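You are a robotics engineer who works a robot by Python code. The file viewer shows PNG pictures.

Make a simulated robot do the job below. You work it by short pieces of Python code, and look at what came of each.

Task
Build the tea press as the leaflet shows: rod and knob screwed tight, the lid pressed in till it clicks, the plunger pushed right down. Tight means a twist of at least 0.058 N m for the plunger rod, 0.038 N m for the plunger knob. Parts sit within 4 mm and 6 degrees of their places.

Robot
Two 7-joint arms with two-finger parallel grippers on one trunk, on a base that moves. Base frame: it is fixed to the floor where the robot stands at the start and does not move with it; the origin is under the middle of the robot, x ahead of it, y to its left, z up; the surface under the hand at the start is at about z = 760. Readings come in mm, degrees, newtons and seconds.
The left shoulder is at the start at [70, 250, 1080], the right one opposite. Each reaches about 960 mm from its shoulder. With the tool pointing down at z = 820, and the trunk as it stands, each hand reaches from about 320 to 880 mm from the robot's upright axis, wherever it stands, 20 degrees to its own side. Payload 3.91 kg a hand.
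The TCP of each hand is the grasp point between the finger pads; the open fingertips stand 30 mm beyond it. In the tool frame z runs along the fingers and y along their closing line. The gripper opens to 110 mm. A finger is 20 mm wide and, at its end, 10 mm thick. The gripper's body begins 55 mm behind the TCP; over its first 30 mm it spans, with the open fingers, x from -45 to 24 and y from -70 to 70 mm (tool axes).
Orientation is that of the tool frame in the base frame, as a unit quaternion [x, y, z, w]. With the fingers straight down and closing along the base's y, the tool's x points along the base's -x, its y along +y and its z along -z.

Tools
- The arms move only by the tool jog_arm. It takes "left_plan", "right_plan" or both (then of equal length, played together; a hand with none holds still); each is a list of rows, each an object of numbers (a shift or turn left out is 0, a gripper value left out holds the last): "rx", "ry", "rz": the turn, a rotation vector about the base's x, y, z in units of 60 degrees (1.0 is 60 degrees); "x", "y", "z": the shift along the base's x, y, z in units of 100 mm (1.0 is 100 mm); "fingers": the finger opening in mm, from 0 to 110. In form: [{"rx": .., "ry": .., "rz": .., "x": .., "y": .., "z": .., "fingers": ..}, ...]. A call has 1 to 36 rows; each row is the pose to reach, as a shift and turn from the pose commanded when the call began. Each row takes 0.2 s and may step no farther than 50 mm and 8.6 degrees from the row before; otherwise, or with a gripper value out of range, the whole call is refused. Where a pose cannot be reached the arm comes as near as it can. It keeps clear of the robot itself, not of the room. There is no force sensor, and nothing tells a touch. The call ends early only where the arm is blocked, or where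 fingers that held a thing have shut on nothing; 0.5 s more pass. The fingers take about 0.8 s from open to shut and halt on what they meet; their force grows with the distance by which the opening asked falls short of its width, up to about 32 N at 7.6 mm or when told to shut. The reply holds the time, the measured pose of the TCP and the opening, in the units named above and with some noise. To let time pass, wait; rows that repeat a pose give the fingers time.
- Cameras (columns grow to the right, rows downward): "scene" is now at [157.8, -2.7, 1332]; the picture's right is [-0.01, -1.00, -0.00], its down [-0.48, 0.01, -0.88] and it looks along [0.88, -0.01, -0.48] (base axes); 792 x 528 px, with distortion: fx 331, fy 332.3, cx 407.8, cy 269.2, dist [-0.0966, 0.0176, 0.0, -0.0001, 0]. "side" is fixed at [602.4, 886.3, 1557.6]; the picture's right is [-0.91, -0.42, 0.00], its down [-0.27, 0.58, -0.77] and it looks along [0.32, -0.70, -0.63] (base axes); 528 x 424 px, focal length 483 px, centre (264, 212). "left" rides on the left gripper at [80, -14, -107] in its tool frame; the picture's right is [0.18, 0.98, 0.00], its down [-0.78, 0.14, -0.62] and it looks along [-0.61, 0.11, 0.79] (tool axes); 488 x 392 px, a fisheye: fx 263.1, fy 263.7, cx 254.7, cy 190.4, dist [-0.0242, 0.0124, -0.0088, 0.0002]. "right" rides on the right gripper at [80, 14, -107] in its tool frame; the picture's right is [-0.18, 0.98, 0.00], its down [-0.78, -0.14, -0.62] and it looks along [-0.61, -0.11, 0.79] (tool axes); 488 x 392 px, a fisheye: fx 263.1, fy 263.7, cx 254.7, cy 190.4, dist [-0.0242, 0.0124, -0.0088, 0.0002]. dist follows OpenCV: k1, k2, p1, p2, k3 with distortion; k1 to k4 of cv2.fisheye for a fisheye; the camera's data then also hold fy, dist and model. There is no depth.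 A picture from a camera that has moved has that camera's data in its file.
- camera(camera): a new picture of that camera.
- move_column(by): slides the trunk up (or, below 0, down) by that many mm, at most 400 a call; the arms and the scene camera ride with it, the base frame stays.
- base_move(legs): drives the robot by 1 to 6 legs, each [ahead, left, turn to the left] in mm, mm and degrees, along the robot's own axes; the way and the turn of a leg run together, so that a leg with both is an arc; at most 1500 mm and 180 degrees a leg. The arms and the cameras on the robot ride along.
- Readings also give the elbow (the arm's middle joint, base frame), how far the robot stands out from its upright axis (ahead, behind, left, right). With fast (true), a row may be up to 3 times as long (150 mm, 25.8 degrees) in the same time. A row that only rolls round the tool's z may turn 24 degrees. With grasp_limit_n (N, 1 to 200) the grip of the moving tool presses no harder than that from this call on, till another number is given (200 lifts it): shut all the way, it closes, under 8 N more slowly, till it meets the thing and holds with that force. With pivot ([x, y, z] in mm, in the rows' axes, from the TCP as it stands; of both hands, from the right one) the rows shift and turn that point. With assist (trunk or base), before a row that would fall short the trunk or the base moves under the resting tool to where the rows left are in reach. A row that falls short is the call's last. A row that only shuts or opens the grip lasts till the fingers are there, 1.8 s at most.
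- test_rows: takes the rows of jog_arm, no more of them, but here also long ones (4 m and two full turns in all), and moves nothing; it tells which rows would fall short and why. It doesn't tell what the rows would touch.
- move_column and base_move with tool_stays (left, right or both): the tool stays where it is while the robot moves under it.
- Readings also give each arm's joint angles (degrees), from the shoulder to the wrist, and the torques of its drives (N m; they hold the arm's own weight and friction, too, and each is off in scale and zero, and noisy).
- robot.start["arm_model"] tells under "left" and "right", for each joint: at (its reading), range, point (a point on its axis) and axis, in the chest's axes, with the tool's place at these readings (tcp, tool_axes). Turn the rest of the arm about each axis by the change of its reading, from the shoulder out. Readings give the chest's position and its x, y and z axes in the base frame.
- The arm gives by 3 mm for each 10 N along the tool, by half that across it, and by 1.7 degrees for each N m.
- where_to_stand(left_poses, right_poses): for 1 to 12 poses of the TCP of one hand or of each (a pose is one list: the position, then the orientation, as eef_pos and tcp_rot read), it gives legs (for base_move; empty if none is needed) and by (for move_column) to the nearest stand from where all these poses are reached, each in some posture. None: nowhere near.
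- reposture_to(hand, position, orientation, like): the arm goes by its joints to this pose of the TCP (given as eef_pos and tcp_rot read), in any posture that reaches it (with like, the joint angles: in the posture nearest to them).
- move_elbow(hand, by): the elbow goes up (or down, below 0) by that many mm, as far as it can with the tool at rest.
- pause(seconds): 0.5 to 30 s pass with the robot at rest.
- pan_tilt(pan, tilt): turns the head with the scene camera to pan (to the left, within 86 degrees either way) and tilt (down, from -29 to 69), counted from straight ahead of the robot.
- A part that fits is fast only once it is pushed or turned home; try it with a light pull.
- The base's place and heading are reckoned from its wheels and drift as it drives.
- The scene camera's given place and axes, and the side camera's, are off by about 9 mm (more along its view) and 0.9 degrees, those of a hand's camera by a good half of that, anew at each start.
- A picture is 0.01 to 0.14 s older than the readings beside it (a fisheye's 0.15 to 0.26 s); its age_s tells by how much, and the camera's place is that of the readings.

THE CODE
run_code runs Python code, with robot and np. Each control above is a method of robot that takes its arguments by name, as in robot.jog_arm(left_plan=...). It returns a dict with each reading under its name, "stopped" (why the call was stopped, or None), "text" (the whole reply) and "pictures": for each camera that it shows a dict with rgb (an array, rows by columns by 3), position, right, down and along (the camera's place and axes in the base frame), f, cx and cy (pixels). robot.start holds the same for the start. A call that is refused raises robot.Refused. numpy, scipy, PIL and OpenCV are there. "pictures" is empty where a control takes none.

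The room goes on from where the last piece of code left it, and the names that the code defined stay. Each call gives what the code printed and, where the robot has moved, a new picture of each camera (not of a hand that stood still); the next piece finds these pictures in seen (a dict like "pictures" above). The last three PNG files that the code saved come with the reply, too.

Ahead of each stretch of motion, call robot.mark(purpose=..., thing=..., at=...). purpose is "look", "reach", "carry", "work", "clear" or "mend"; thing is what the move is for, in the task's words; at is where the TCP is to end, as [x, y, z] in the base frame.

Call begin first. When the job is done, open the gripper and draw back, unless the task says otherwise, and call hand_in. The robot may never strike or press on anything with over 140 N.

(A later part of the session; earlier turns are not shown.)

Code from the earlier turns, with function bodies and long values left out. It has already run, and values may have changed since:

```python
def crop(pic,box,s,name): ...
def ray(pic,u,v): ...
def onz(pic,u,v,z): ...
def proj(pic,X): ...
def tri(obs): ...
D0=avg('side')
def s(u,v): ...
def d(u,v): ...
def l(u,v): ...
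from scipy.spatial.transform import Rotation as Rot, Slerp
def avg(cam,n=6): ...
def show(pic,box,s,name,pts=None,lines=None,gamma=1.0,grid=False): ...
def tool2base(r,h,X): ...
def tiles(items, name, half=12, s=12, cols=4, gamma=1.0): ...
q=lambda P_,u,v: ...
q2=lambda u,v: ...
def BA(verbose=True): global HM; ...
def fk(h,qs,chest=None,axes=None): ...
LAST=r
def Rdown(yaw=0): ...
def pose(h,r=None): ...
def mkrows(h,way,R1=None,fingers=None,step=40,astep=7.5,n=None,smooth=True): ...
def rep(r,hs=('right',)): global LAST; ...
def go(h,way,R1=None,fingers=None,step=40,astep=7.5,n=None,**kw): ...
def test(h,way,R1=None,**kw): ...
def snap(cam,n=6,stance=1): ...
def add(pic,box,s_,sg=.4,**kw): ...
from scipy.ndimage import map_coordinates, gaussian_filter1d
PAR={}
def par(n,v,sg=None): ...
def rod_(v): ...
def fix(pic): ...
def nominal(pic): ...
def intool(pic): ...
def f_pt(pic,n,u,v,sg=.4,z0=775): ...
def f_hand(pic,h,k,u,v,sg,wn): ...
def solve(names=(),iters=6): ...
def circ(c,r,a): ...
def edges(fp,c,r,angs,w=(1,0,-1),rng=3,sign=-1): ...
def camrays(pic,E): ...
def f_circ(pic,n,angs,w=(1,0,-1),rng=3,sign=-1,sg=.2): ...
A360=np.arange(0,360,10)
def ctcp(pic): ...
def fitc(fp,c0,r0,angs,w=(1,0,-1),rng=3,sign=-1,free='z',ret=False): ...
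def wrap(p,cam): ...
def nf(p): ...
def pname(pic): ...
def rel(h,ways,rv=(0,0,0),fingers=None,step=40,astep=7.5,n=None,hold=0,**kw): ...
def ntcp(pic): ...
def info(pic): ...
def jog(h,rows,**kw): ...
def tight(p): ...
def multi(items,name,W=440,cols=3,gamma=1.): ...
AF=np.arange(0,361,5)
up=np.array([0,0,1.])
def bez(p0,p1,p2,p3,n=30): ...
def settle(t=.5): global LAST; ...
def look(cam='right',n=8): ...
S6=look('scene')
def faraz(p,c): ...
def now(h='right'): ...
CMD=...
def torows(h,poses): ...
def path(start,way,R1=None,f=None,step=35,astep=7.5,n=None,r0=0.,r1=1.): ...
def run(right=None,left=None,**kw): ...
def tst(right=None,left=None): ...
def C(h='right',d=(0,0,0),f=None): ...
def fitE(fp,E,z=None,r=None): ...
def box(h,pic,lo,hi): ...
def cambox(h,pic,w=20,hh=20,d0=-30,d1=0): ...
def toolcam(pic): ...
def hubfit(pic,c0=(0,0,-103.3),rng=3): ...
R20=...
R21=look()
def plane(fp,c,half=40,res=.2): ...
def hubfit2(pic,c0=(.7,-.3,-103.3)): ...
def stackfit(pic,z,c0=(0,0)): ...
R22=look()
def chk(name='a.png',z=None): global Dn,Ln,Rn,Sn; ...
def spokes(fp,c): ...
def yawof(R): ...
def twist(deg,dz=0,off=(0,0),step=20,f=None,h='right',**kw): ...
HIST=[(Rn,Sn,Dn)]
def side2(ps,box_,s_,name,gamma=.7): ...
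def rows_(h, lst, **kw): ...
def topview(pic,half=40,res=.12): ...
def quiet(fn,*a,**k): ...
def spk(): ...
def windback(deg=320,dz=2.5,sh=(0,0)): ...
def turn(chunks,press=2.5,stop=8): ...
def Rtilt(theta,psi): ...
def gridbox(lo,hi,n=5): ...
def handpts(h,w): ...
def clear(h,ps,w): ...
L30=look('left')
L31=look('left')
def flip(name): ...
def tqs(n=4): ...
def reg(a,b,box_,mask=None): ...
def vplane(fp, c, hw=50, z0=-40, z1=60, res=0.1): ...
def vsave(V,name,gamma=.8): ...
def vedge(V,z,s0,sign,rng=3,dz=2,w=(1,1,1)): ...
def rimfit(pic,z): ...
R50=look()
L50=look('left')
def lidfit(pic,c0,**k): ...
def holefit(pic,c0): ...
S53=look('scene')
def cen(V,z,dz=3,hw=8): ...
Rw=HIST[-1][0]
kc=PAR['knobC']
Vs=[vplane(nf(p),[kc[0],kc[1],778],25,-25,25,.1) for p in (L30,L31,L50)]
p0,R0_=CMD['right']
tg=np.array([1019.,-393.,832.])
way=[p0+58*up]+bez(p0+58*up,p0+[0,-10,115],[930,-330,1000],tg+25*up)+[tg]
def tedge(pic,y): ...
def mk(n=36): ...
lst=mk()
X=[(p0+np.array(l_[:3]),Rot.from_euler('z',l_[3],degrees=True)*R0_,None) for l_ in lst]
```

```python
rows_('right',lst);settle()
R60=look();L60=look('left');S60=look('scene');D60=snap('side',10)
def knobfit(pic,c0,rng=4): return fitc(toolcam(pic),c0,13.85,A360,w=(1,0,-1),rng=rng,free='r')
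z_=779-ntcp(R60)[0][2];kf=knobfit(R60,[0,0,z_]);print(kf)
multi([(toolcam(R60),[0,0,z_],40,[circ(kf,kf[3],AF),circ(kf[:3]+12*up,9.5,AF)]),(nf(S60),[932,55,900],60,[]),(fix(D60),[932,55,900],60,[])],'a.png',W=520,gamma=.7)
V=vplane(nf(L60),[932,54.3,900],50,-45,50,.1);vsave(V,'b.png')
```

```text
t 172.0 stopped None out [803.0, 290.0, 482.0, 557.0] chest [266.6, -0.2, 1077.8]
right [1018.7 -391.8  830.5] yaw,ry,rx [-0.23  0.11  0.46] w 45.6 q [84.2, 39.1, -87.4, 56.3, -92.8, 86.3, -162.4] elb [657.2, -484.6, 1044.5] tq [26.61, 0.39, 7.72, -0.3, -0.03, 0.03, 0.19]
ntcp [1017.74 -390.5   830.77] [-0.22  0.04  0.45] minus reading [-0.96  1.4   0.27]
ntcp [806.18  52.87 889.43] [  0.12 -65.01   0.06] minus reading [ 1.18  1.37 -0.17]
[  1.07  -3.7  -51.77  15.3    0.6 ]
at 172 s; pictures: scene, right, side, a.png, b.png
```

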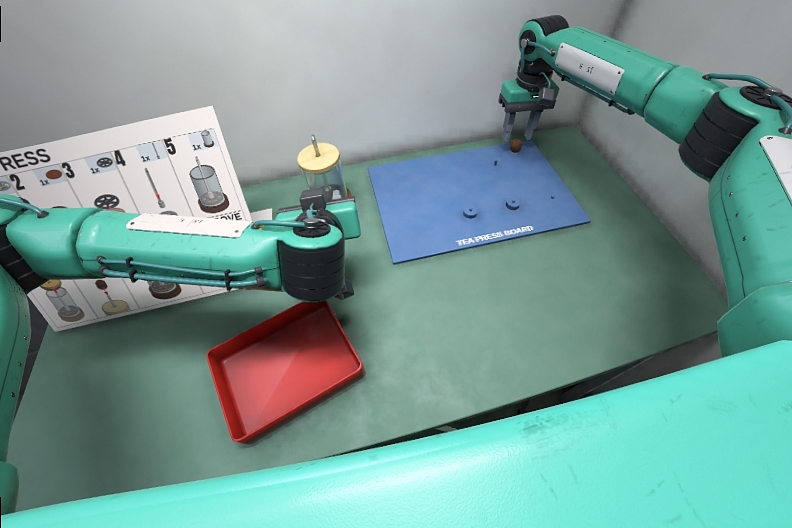

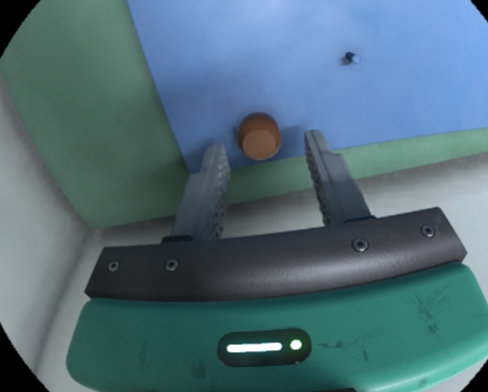

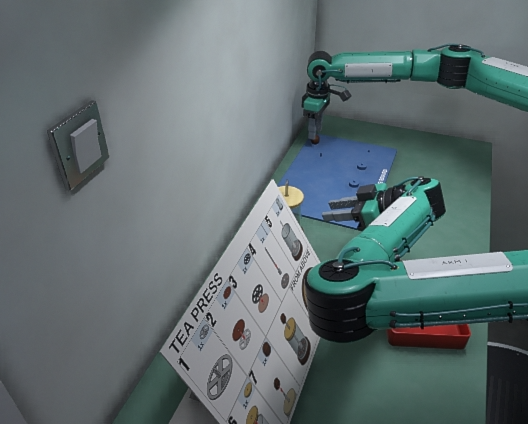

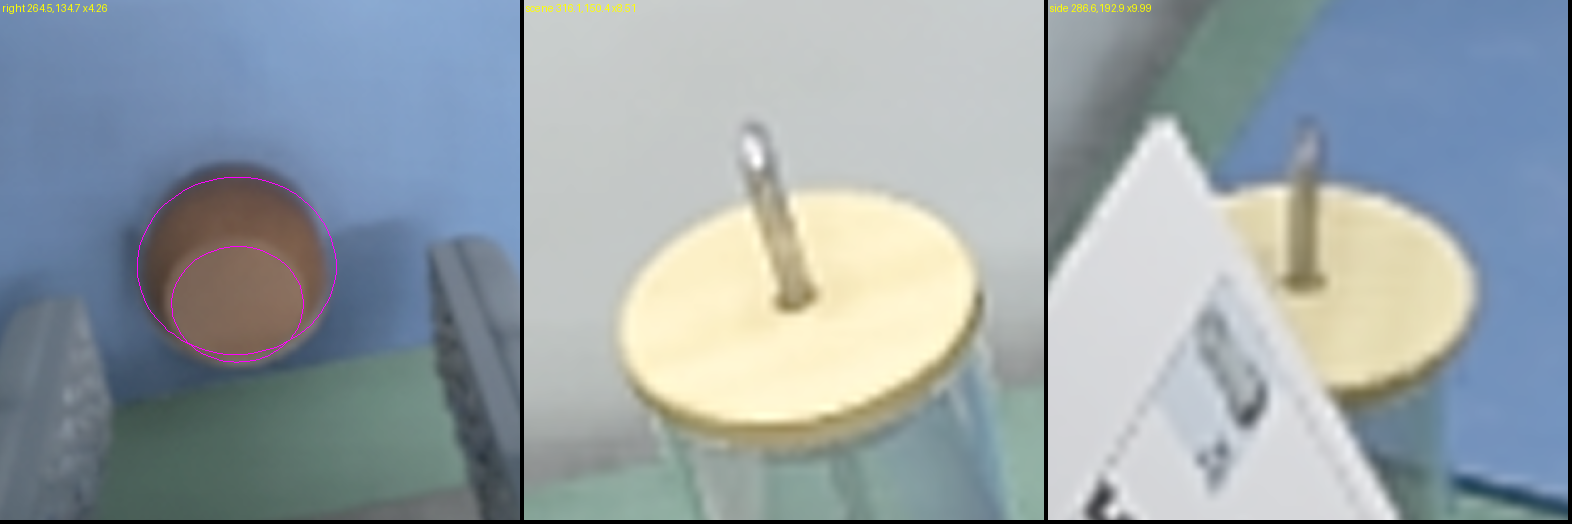

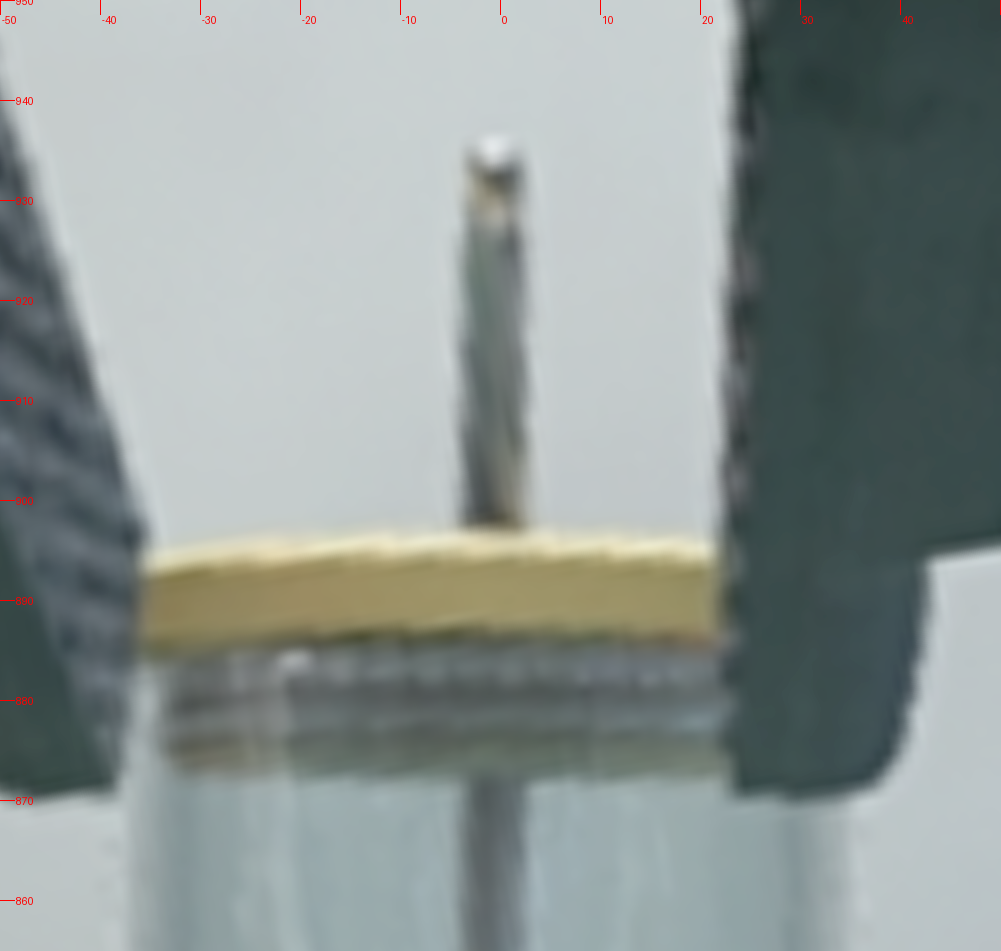

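```python
run(path(C(),[C(d=(.6,-3.4,-10))[0],C(d=(.6,-3.4,-31))[0]],R1=Rot.from_euler('x',-.3,degrees=True)*CMD['right'][1],step=11,f=38));settle()
R61=look()
def knobfit(pic,c0,rng=4):
    T=toolcam(pic);a=fitc(T,c0,13.8,np.r_[65:101:4,245:281:4],w=(1,0,-1),rng=rng,free='r')
    b=fitc(T,np.array(c0)+12.3*up,10.3,np.r_[80:265:6],w=(1,1,0),rng=rng,free='r');return a,b
z_=778.5-ntcp(R61)[0][2];a,b=knobfit(R61,[0,0,z_]);print(a,b,knobfit(R60,[.6,-4,-52.3]))
multi([(toolcam(R61),[0,0,z_],30,[circ(b,b[3],AF),circ([b[0],b[1],z_],13.8,AF)]),(toolcam(R61),[0,0,z_],30,[])],'a.png',W=600,cols=2,gamma=.7)
```

```text
t 173.6 stopped None out [803.0, 290.0, 482.0, 555.0] chest [266.6, -0.3, 1077.9]
right [1018.5 -397.   799.8] yaw,ry,rx [-0.23 -0.34 -0.12] w 37.4 q [82.0, 38.8, -87.9, 55.4, -93.8, 83.5, -162.9] elb [651.5, -483.5, 1031.2] tq [25.79, -0.19, 7.58, 0.0, -0.08, -0.06, 0.09]
ntcp [1017.44 -394.84  800.62] [-0.21 -0.27 -0.06] minus reading [-1.06  2.26  0.72]
[  4.26   0.04 -22.12  14.87   0.08] [ 0.24  0.37 -9.82 10.2   0.07] (array([  3.44,  -4.46, -52.3 ,  14.59,   0.04]), array([  0.24,  -3.96, -40.  ,  10.12,   0.06]))
at 174 s; pictures: scene, right, side, a.png
```

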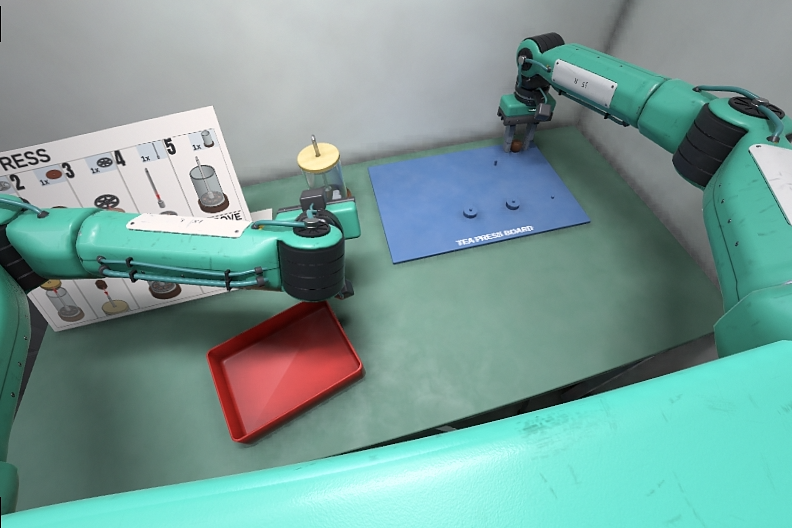

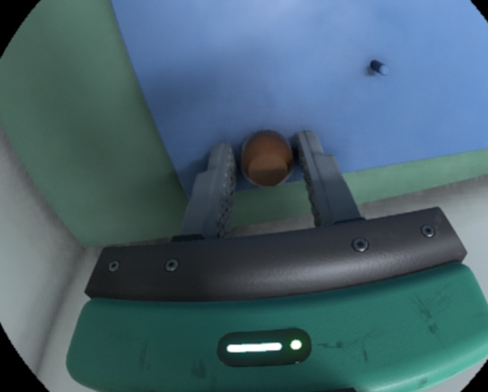

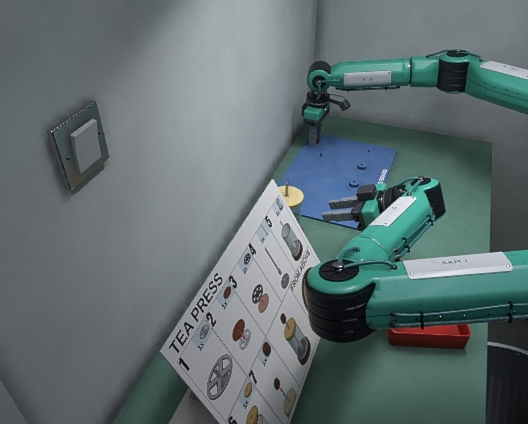

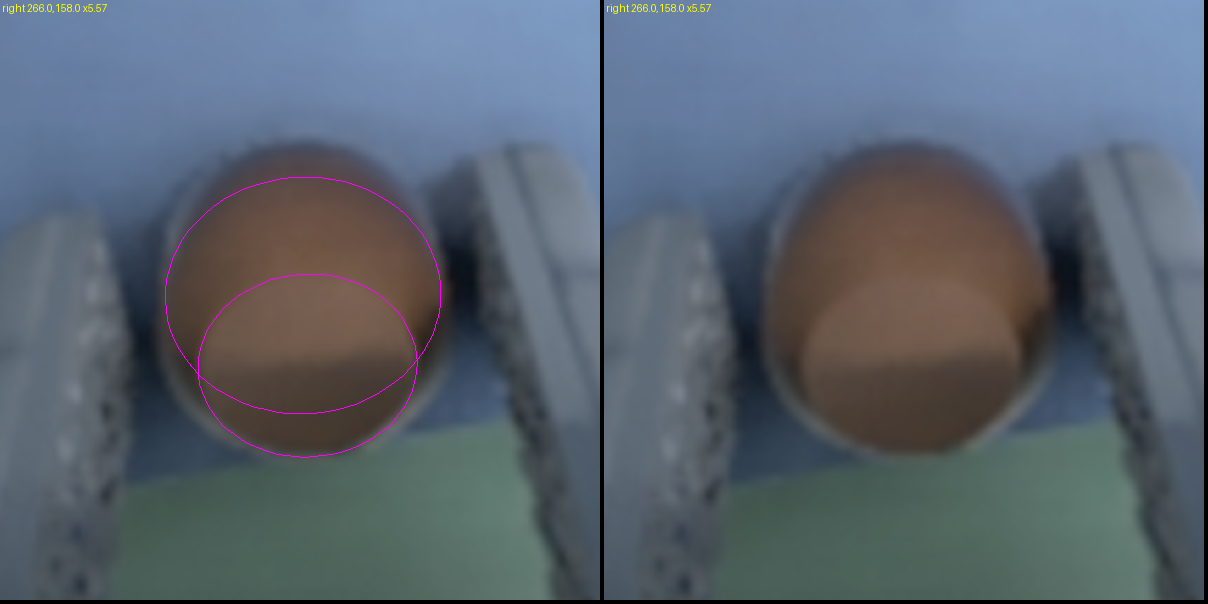

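```python
run([C(f=0)],grasp_limit_n=200);assert 23<LAST['right_gripper_width']<30
p0=CMD['right'][0];tg=np.array([932.2,55.2,977.])
robot.mark(purpose='carry',thing='plunger knob',at=[932,55,964])
RK=Rot.from_euler('xy',[0,.1],degrees=True)*Rot.from_euler('z',42,degrees=True)*CMD['right'][1]
ps=path(C(),[p0+18*up]+bez(p0+18*up,p0+170*up,tg+[10,-110,60],tg),RK,step=32,r0=.2,r1=.9);clear('right',ps[:-3],28)
run(ps);settle()
R62=look();L62=look('left',12);S62=look('scene');D62=snap('side',12)
print(knobfit(R62,[0,0,-22.1])[1])
V=vplane(nf(L62),[932,54.3,930],30,-25,32,.07);V2=vplane(fix(D62),[932,54.3,930],30,-25,32,.07);vsave((np.hstack([V[0],V2[0]]),V[1],V[2]),'a.png')
zl_=890.5-ntcp(R62)[0][2]
lc=fitc(toolcam(R62),[0,0,zl_],38.65,np.r_[90:250:5],w=(1,0,-.6),rng=4,free='r');print('lid',lc)
multi([(toolcam(R62),[0,0,-60],60,[circ(lc,lc[3],AF)])],'b.png',W=700,cols=1)
```

```text
t 174.8 stopped None out [802.0, 290.0, 482.0, 555.0] chest [266.6, -0.2, 1077.8]
right [1018.1 -397.1  800.2] yaw,ry,rx [-0.23 -0.34 -0.  ] w 26.9 q [82.0, 38.8, -87.9, 55.5, -93.7, 83.6, -162.9] elb [651.5, -483.5, 1031.2] tq [25.42, 0.95, 7.63, 0.29, -0.05, 0.0, 0.06]
clearance beaker, leaflet, board, wall [ 82.1  120.07  21.05  17.38]
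t 179.7 stopped None out [723.0, 290.0, 483.0, 335.0] chest [267.0, 1.9, 1079.6]
right [930.3  57.1 975.1] yaw,ry,rx [41.73 -0.07  0.15] w 26.9 q [95.2, 4.3, -84.3, 65.2, -88.0, 97.3, -160.3] elb [732.6, -256.3, 1119.6] tq [26.48, -0.61, 9.0, -0.23, -0.01, -0.06, 0.04]
ntcp [928.07  55.69 976.  ] [41.67 -0.03  0.17] minus reading [-2.23 -1.31  1.  ]
ntcp [805.52  53.91 889.26] [ -0.1  -64.99  -0.22] minus reading [-0.08  0.81  0.46]
[-2.9   0.13 -9.8   9.41  0.25]
lid [ -1.1   -1.83 -85.5   38.82   0.08]
at 180 s; pictures: scene, right, side, a.png, b.png
```

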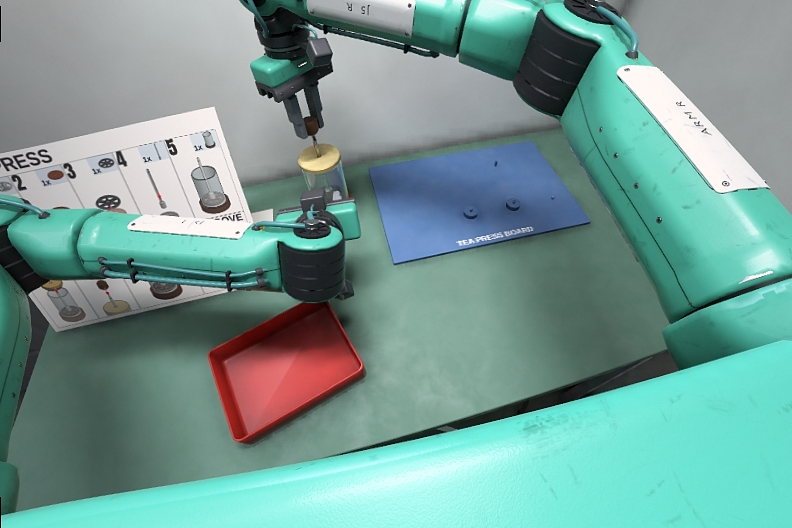

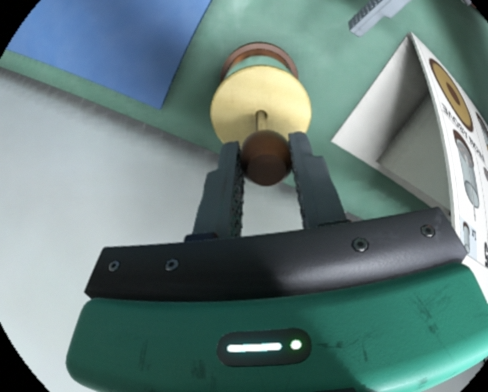

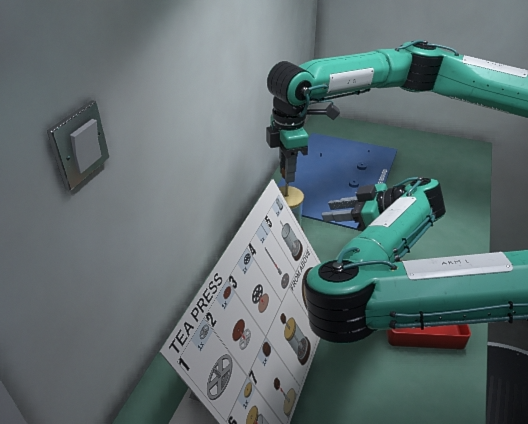

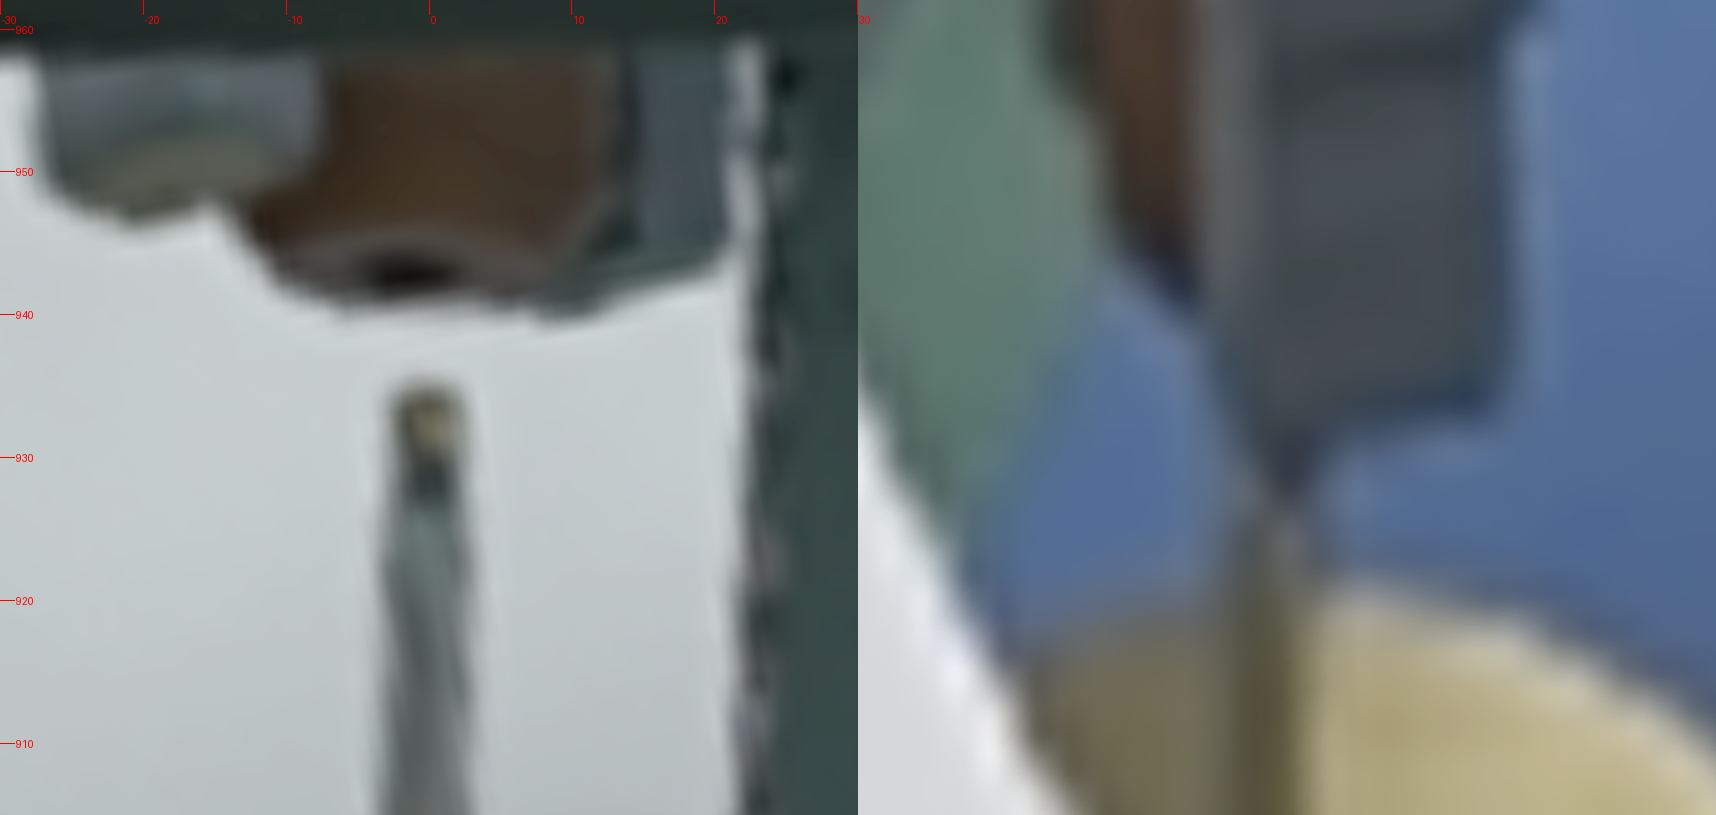

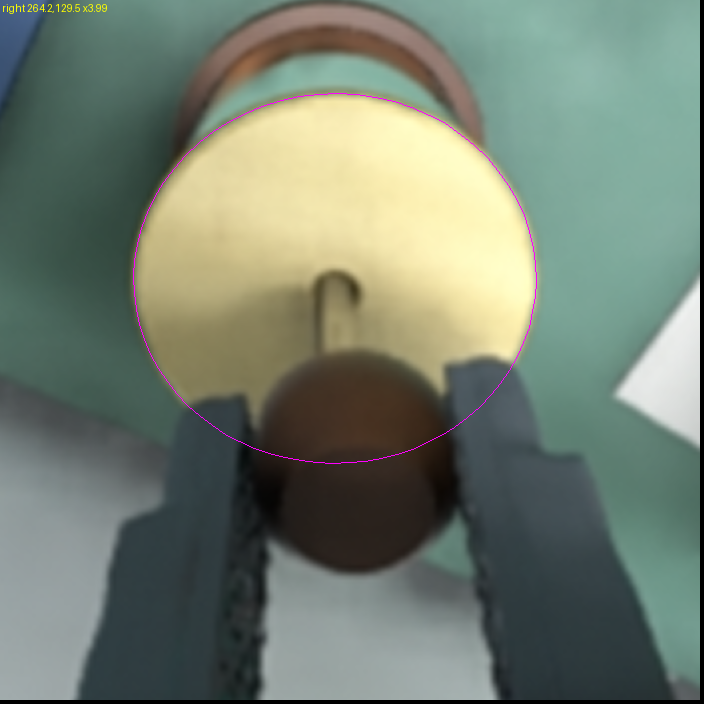

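```python
run([C(d=(.6,-1.2,z)) for z in (-3,-6)]);settle()
def kchk(name='a.png'):
    global Rn,Ln,V
    Rn=quiet(look);Ln=quiet(look,'left',10)
    V=vplane(nf(Ln),[932,54.3,930],30,-42,30,.08);vsave(V,name)
    zl_=890.5-ntcp(Rn)[0][2]
    lc=fitc(toolcam(Rn),[0,0,zl_],38.65,np.r_[90:250:5],w=(1,0,-.6),rng=4,free='r');print('lid',lc,'cmd',CMD['right'][0],'tcp',ntcp(Rn)[0],LAST['right_joint torques'])
kchk()
```

```text
t 180.8 stopped None out [724.0, 290.0, 483.0, 337.0] chest [267.0, 1.9, 1079.6]
right [930.9  54.4 970.6] yaw,ry,rx [41.69 -0.13  0.3 ] w 26.9 q [94.8, 4.7, -84.5, 65.5, -88.3, 97.0, -160.4] elb [732.1, -259.0, 1117.5] tq [26.84, -0.97, 8.67, -0.15, -0.02, -0.02, 0.11]
lid [ -0.29   0.89 -80.13  38.71   0.06] cmd [932.8  54.  971. ] tcp [929.69  53.88 970.63] [27.29, -1.43, 8.97, -0.33, 0.02, -0.06, 0.05]
at 181 s; pictures: scene, right, side, a.png
```

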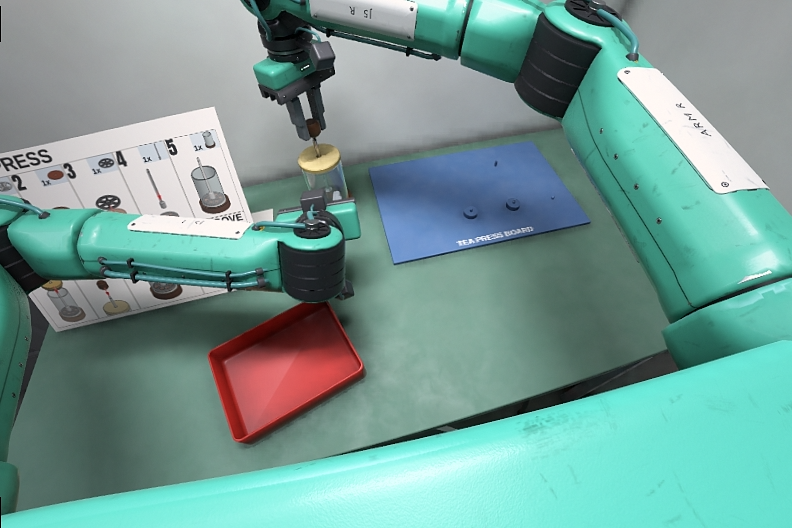

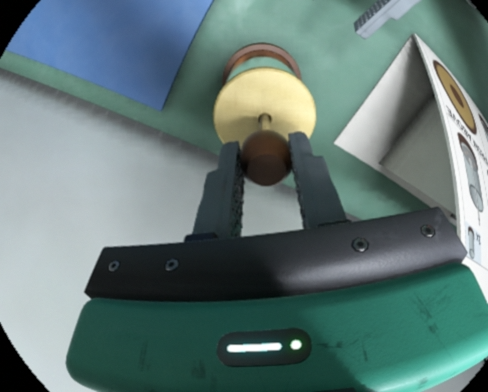

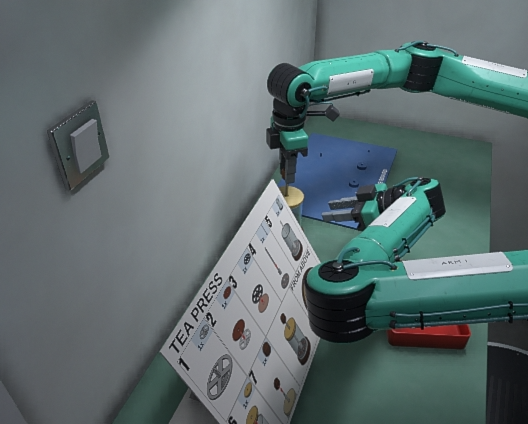

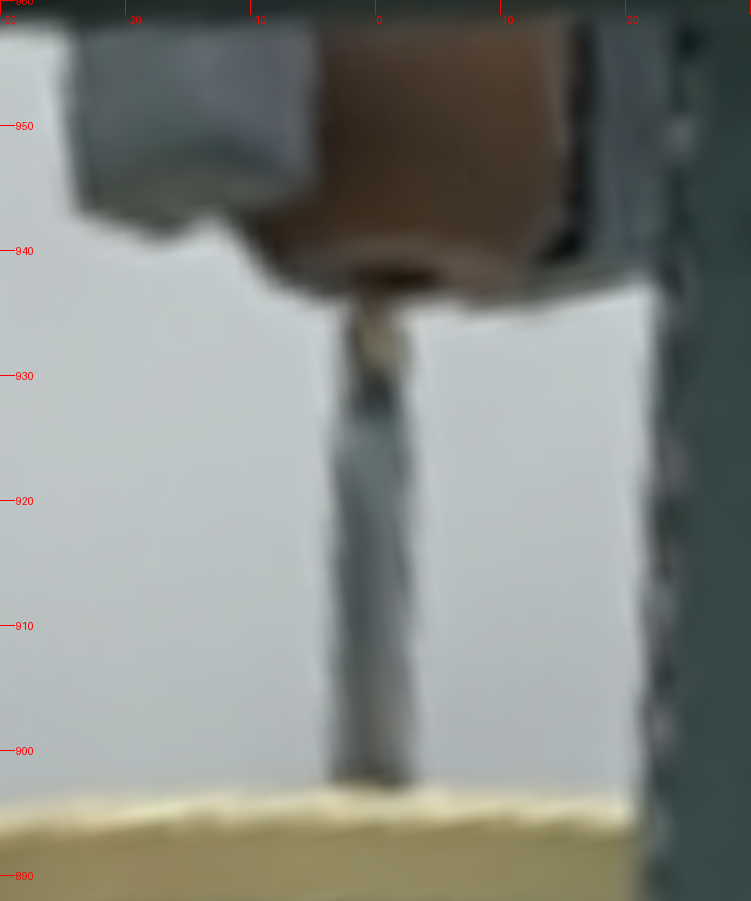

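```python
quiet(run,[C(d=(0,.5,z)) for z in (-1.5,-3,-4.5,-6)]);print(CMD['right'][0],LAST['right_eef_pos'],LAST['right_joint torques'])
for k in range(3):
    if LAST['right_joint torques'][0]<25.3: break
    quiet(run,[C(d=(0,0,-1)),C(d=(0,0,-2))]);print(CMD['right'][0],LAST['right_eef_pos'],LAST['right_joint torques'])
settle();kchk();L63=Ln;R63=Rn
print('knob in hand',reg(R62,Rn,(246,150,286,186)))
```

```text
[932.8  54.5 965. ] [932.0, 53.7, 965.7] [26.62, -0.01, 8.91, -0.66, -0.07, -0.05, 0.12]
[932.8  54.5 963. ] [931.4, 54.1, 963.6] [26.86, -0.59, 8.57, -1.11, -0.15, 0.06, 0.05]
[932.8  54.5 961. ] [932.0, 53.7, 961.6] [26.24, -0.4, 8.16, -0.07, -0.1, 0.12, 0.09]
[932.8  54.5 959. ] [931.9, 54.2, 961.6] [24.65, -1.51, 6.69, -0.06, -0.09, 0.03, 0.13]
lid [ -1.29   0.28 -71.48  38.83   0.07] cmd [932.8  54.5 959. ] tcp [929.84  54.69 961.98] [24.83, -1.22, 7.77, -0.4, -0.03, -0.05, 0.16]
knob in hand [-0.02  0.01  2.2 ]
at 185 s; pictures: scene, right, side, a.png
```

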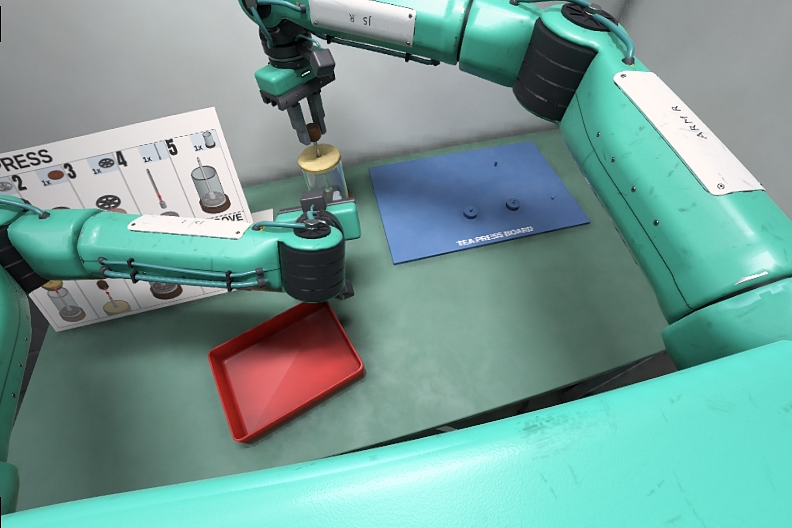

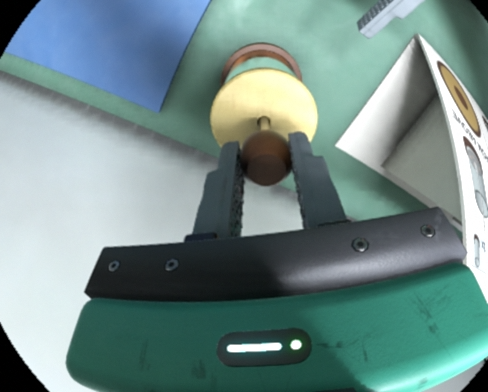

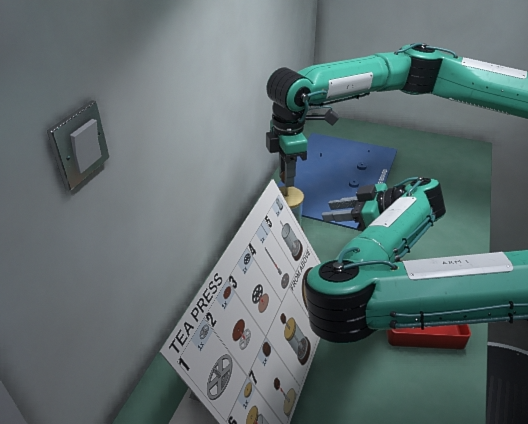

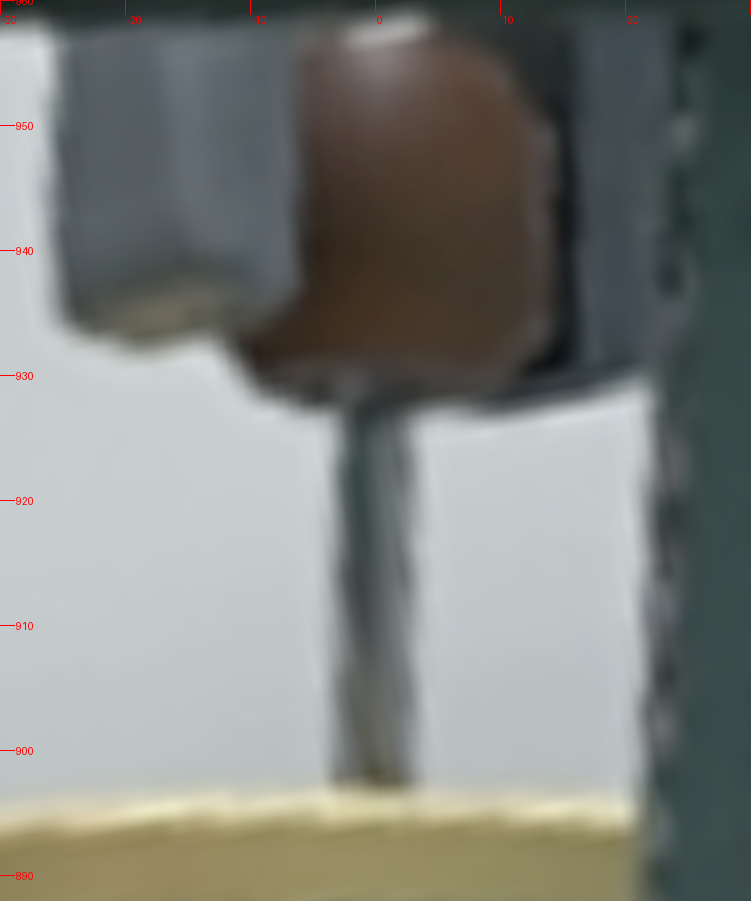

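```python
RLh=Rtilt(4,0);GL=np.array([914.5,54.6,910.])
robot.mark(purpose='reach',thing='plunger rod, to hold it while the knob is screwed on',at=[914,55,910])
p0=CMD['left'][0]
psL=path(C('left'),bez(p0,p0+[10,0,15],[830,54.6,911],[852,54.6,911]),RLh,f=24,n=5);tst(left=psL+path(psL[-1],[GL]))
run(left=psL);settle();L64=look('left');R64=look()
fl=nf(L64);pl,Rl=ntcp(L64)
V=vplane(fl,[930.5,54.3,910],50,-50,50,.12);vsave(V,'a.png')
print('lid fit',fitc(fl,[930.5,54.3,891.5],38.3,np.r_[130:155:3,205:235:3],w=(1,0,-1),rng=4))
show(L64,(150,10,370,215),4.5,'b.png',None,[proj(fl,circ([930.5,54.3,z],38.2,np.r_[95:266:5])) for z in (883.5,891.5)]+[proj(fl,[[930.5,54.3,z] for z in range(860,950,5)])]);flip('b.png')
```

```text
every row is in reach
t 186.6 stopped None out [724.0, 290.0, 480.0, 336.0] chest [266.6, 1.8, 1079.4]
left [849.1  53.5 909.8] yaw,ry,rx [ -1.21 -86.03  -1.13] w 23.7 q [82.5, 25.4, -108.6, 121.7, -11.6, -98.3, 105.3] elb [695.6, 407.4, 1024.3] tq [20.78, 1.58, 8.37, 0.82, -0.82, -0.46, 0.3]
ntcp [849.49  54.14 912.06] [  1.81 -86.01   1.77] minus reading [0.49 0.54 2.26]
ntcp [929.76  54.8  962.  ] [41.73 -0.05  0.14] minus reading [-2.24  0.5  -0.3 ]
lid fit [941.42  56.01 896.83  38.3    0.15]
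at 187 s; pictures: scene, left, side, a.png, b.png
```

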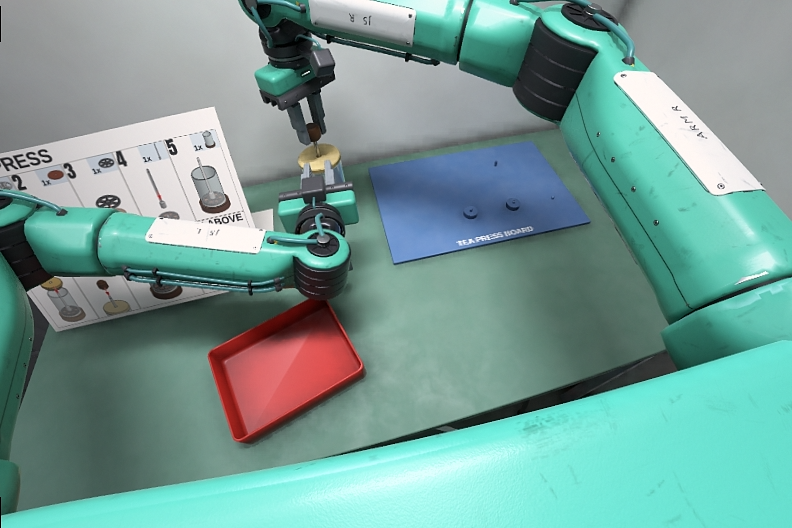

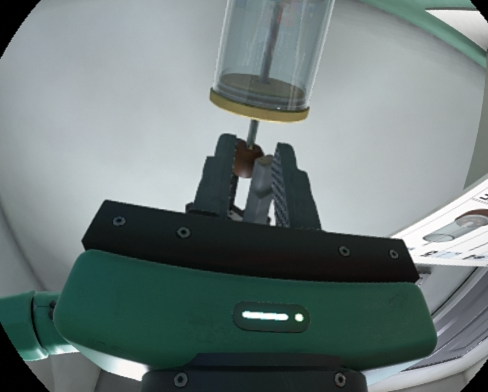

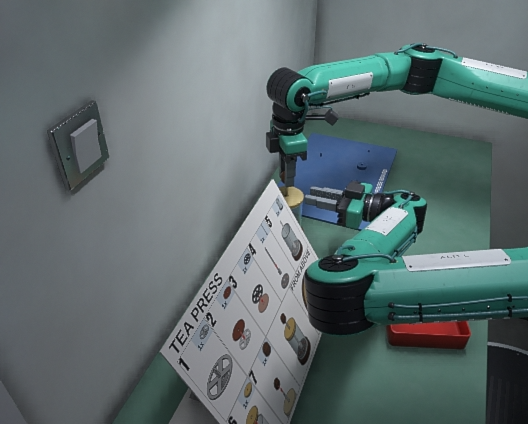

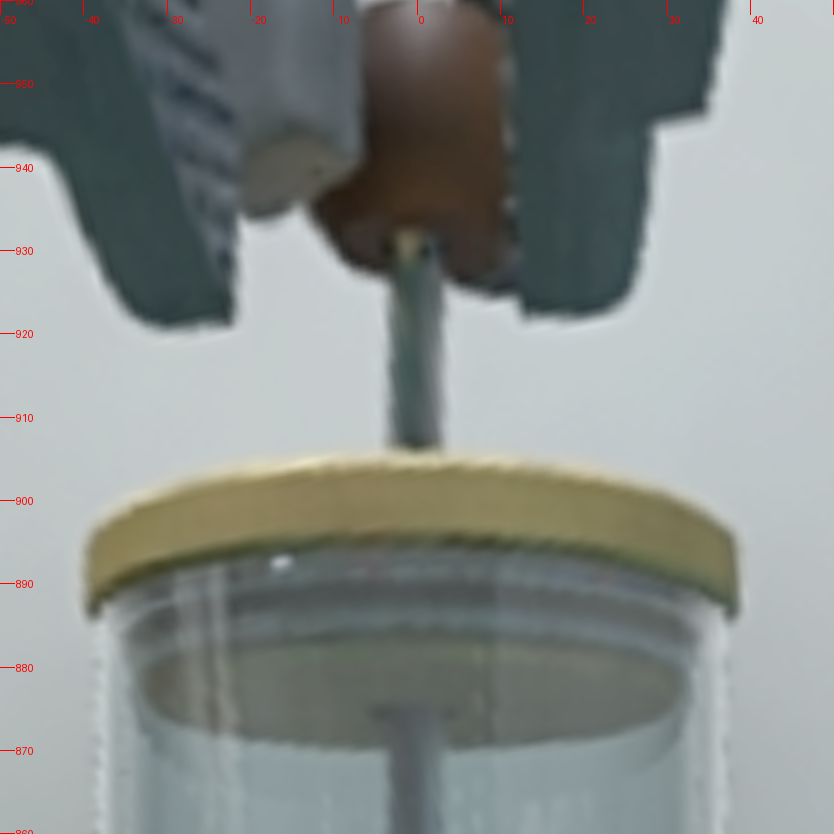

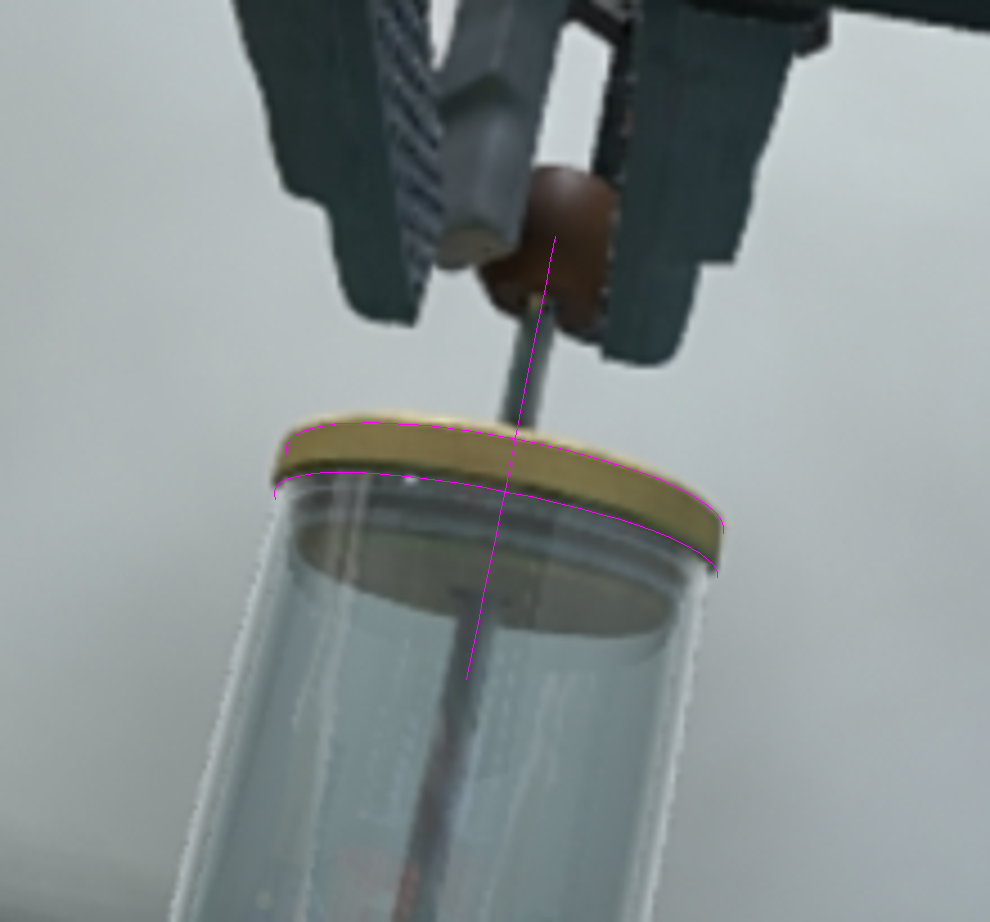

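```python
run(left=path(C('left'),[C('left',(63,.3,0))[0]],f=16,step=16));settle();L65=look('left');R65=look()
fl=nf(L65);pl,Rl=ntcp(L65)
V=vplane(fl,[930.5,54.3,910],50,-60,60,.12);vsave(V,'a.png')
print('rod below lid',vedge(V,862,-3.5,-1),vedge(V,862,3.5,1),'grasp point',pl+Rl.apply([0,0,18]))
show(R65,(180,30,400,210),4.5,'b.png')
```

```text
t 188.5 stopped None out [724.0, 290.0, 479.0, 336.0] chest [266.7, 1.9, 1079.4]
left [912.5  53.3 909.5] yaw,ry,rx [  2.25 -85.86   2.25] w 15.9 q [83.5, 25.5, -107.2, 112.5, -9.9, -88.7, 105.9] elb [697.6, 407.6, 1033.7] tq [22.55, 0.02, 8.51, -0.73, -0.72, -0.58, 0.11]
ntcp [911.89  55.95 910.64] [  1.45 -85.86   1.36] minus reading [-0.51  2.85  1.14]
ntcp [929.77  54.82 961.91] [41.73 -0.06  0.15] minus reading [-2.23  0.52 -0.39]
rod below lid -5.12 1.6 grasp point [929.85  55.98 909.34]
at 189 s; pictures: scene, left, side, a.png, b.png
```

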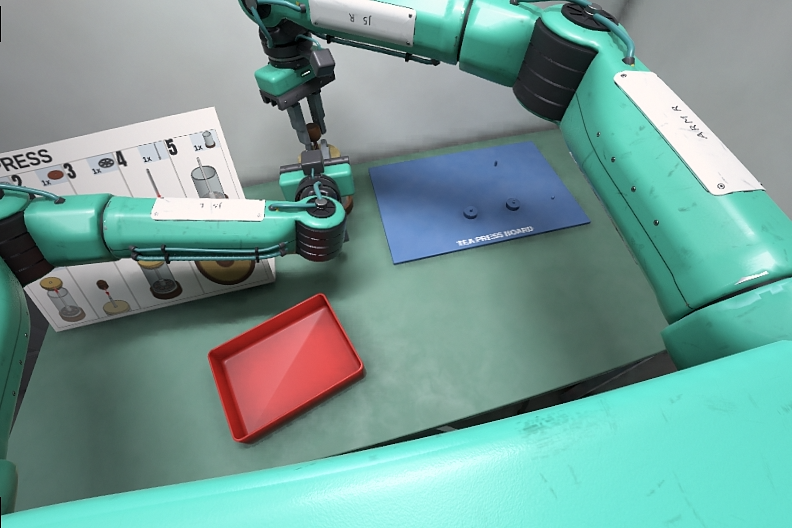

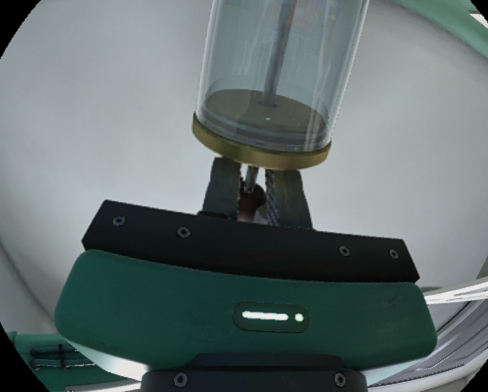

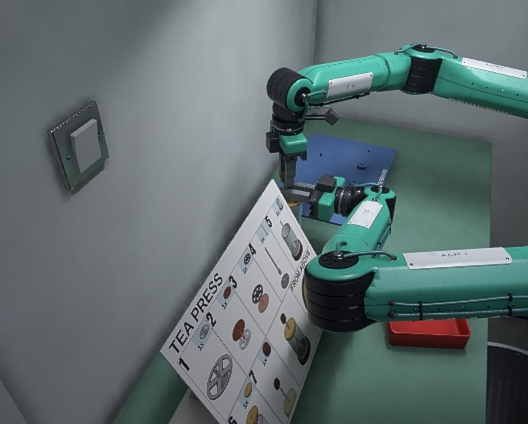

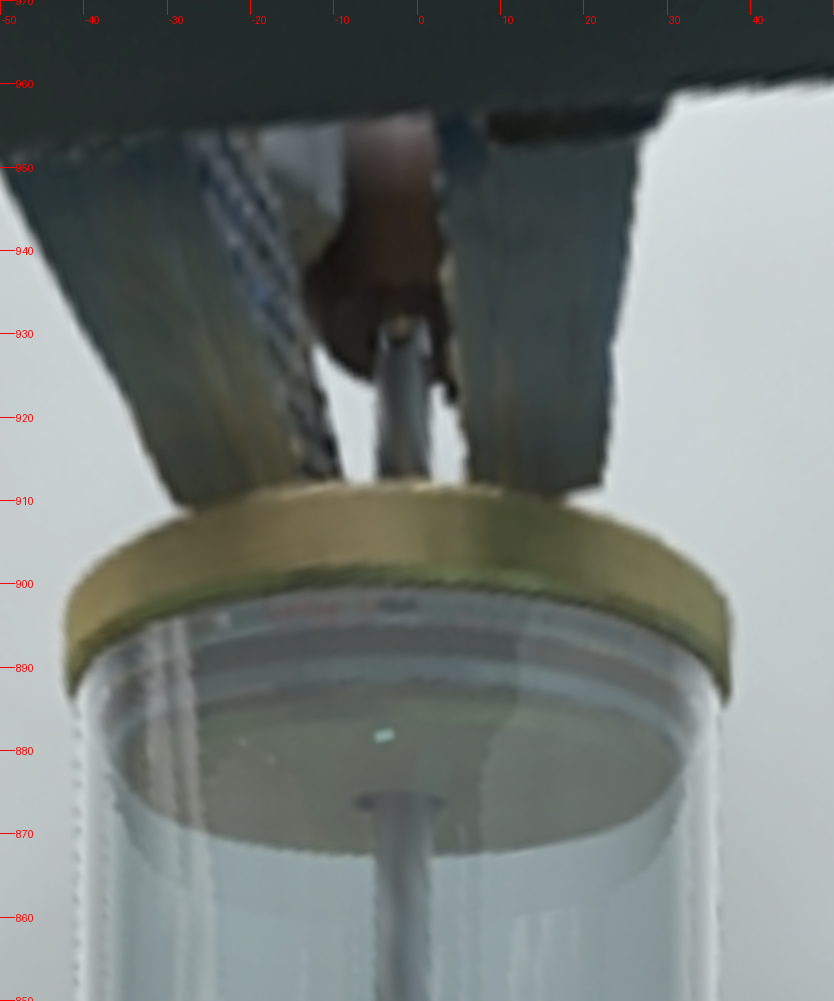

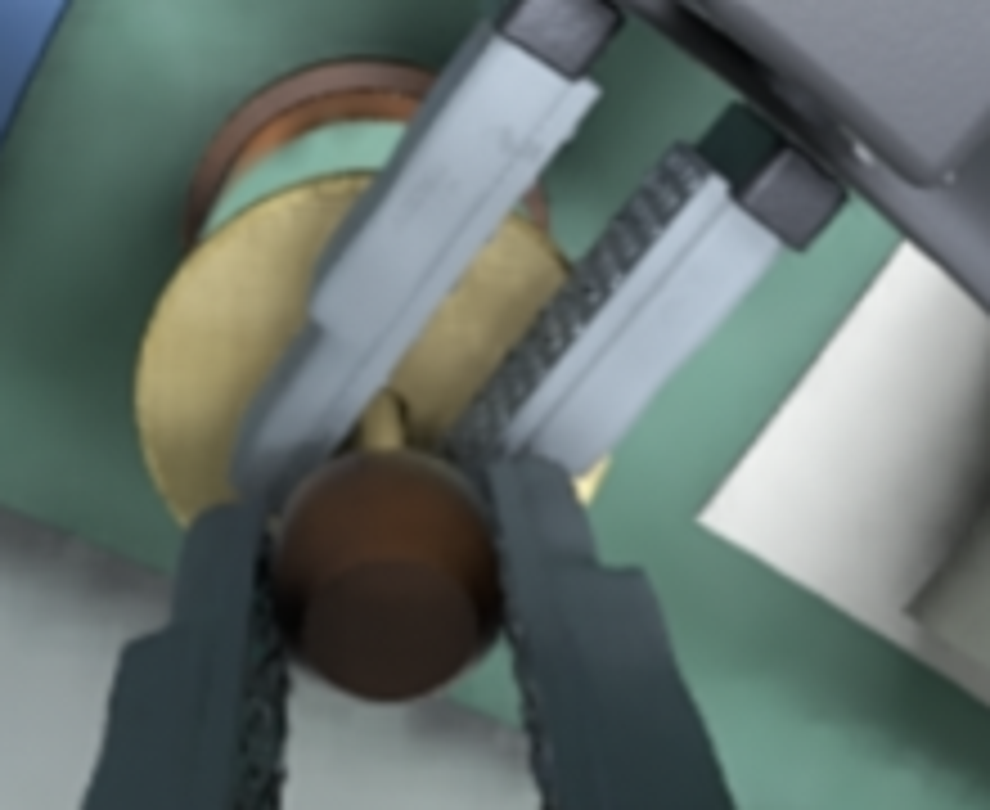

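```python
robot.mark(purpose='work',thing='plunger knob, screwed tight',at=[932,55,958])
run(left=[C('left',f=0)],grasp_limit_n=200);print(LAST['right_joint torques'])
LK=[quiet(look,'left',12)]
def kturn(chunks,press=0):
    for k,a in enumerate(chunks):
        n=int(np.ceil(a/20));pz=press if k==0 else 0
        quiet(rows_,'right',[(0,0,-pz*min(1,i/2)-a*i/n/360,-a*i/n,None) for i in range(1,n+1)])
        print('J7',LAST['right_joint angles'][6],'tq',LAST['right_joint torques'],'w',LAST['right_gripper_width'],'| left',LAST['left_joint torques'],LAST['left_gripper_width'],'z',LAST['right_eef_pos'][2])
kturn([160,160],.5);settle();LK.append(quiet(look,'left',12));RKs=[quiet(look)]
side2(LK,(228,150,282,228),9,'a.png',gamma=.55);flip('a.png')
print('lid',reg(LK[-2],LK[-1],(200,120,330,170)),LAST['right_joint torques'])
```

```text
t 189.5 stopped None out [724.0, 290.0, 479.0, 336.0] chest [266.7, 1.8, 1079.5]
left [912.2  53.6 909.4] yaw,ry,rx [  0.   -85.79  -0.  ] w 5.5 q [84.1, 25.4, -107.9, 112.6, -9.5, -88.7, 106.5] elb [697.9, 404.2, 1036.0] tq [23.08, 1.14, 8.33, 0.09, -0.73, -0.6, 0.35]
[24.41, -0.55, 7.56, -0.42, 0.03, -0.08, 0.07]
J7 -1.0 tq [21.74, -2.0, 6.37, -0.14, 0.01, -0.43, 0.13] w 26.9 | left [23.78, 0.58, 9.63, 1.29, -1.02, -0.24, 0.22] 5.5 z 962.2
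J7 159.1 tq [22.22, -0.47, 5.67, -1.49, -0.58, -0.05, 0.1] w 26.9 | left [22.75, 2.09, 9.2, 0.07, -0.9, -0.63, 0.32] 5.5 z 961.2
lid [0.31 0.39 4.08] [22.62, 0.2, 5.22, -1.41, -0.72, -0.07, 0.15]
at 194 s; pictures: scene, right, left, side, a.png
```

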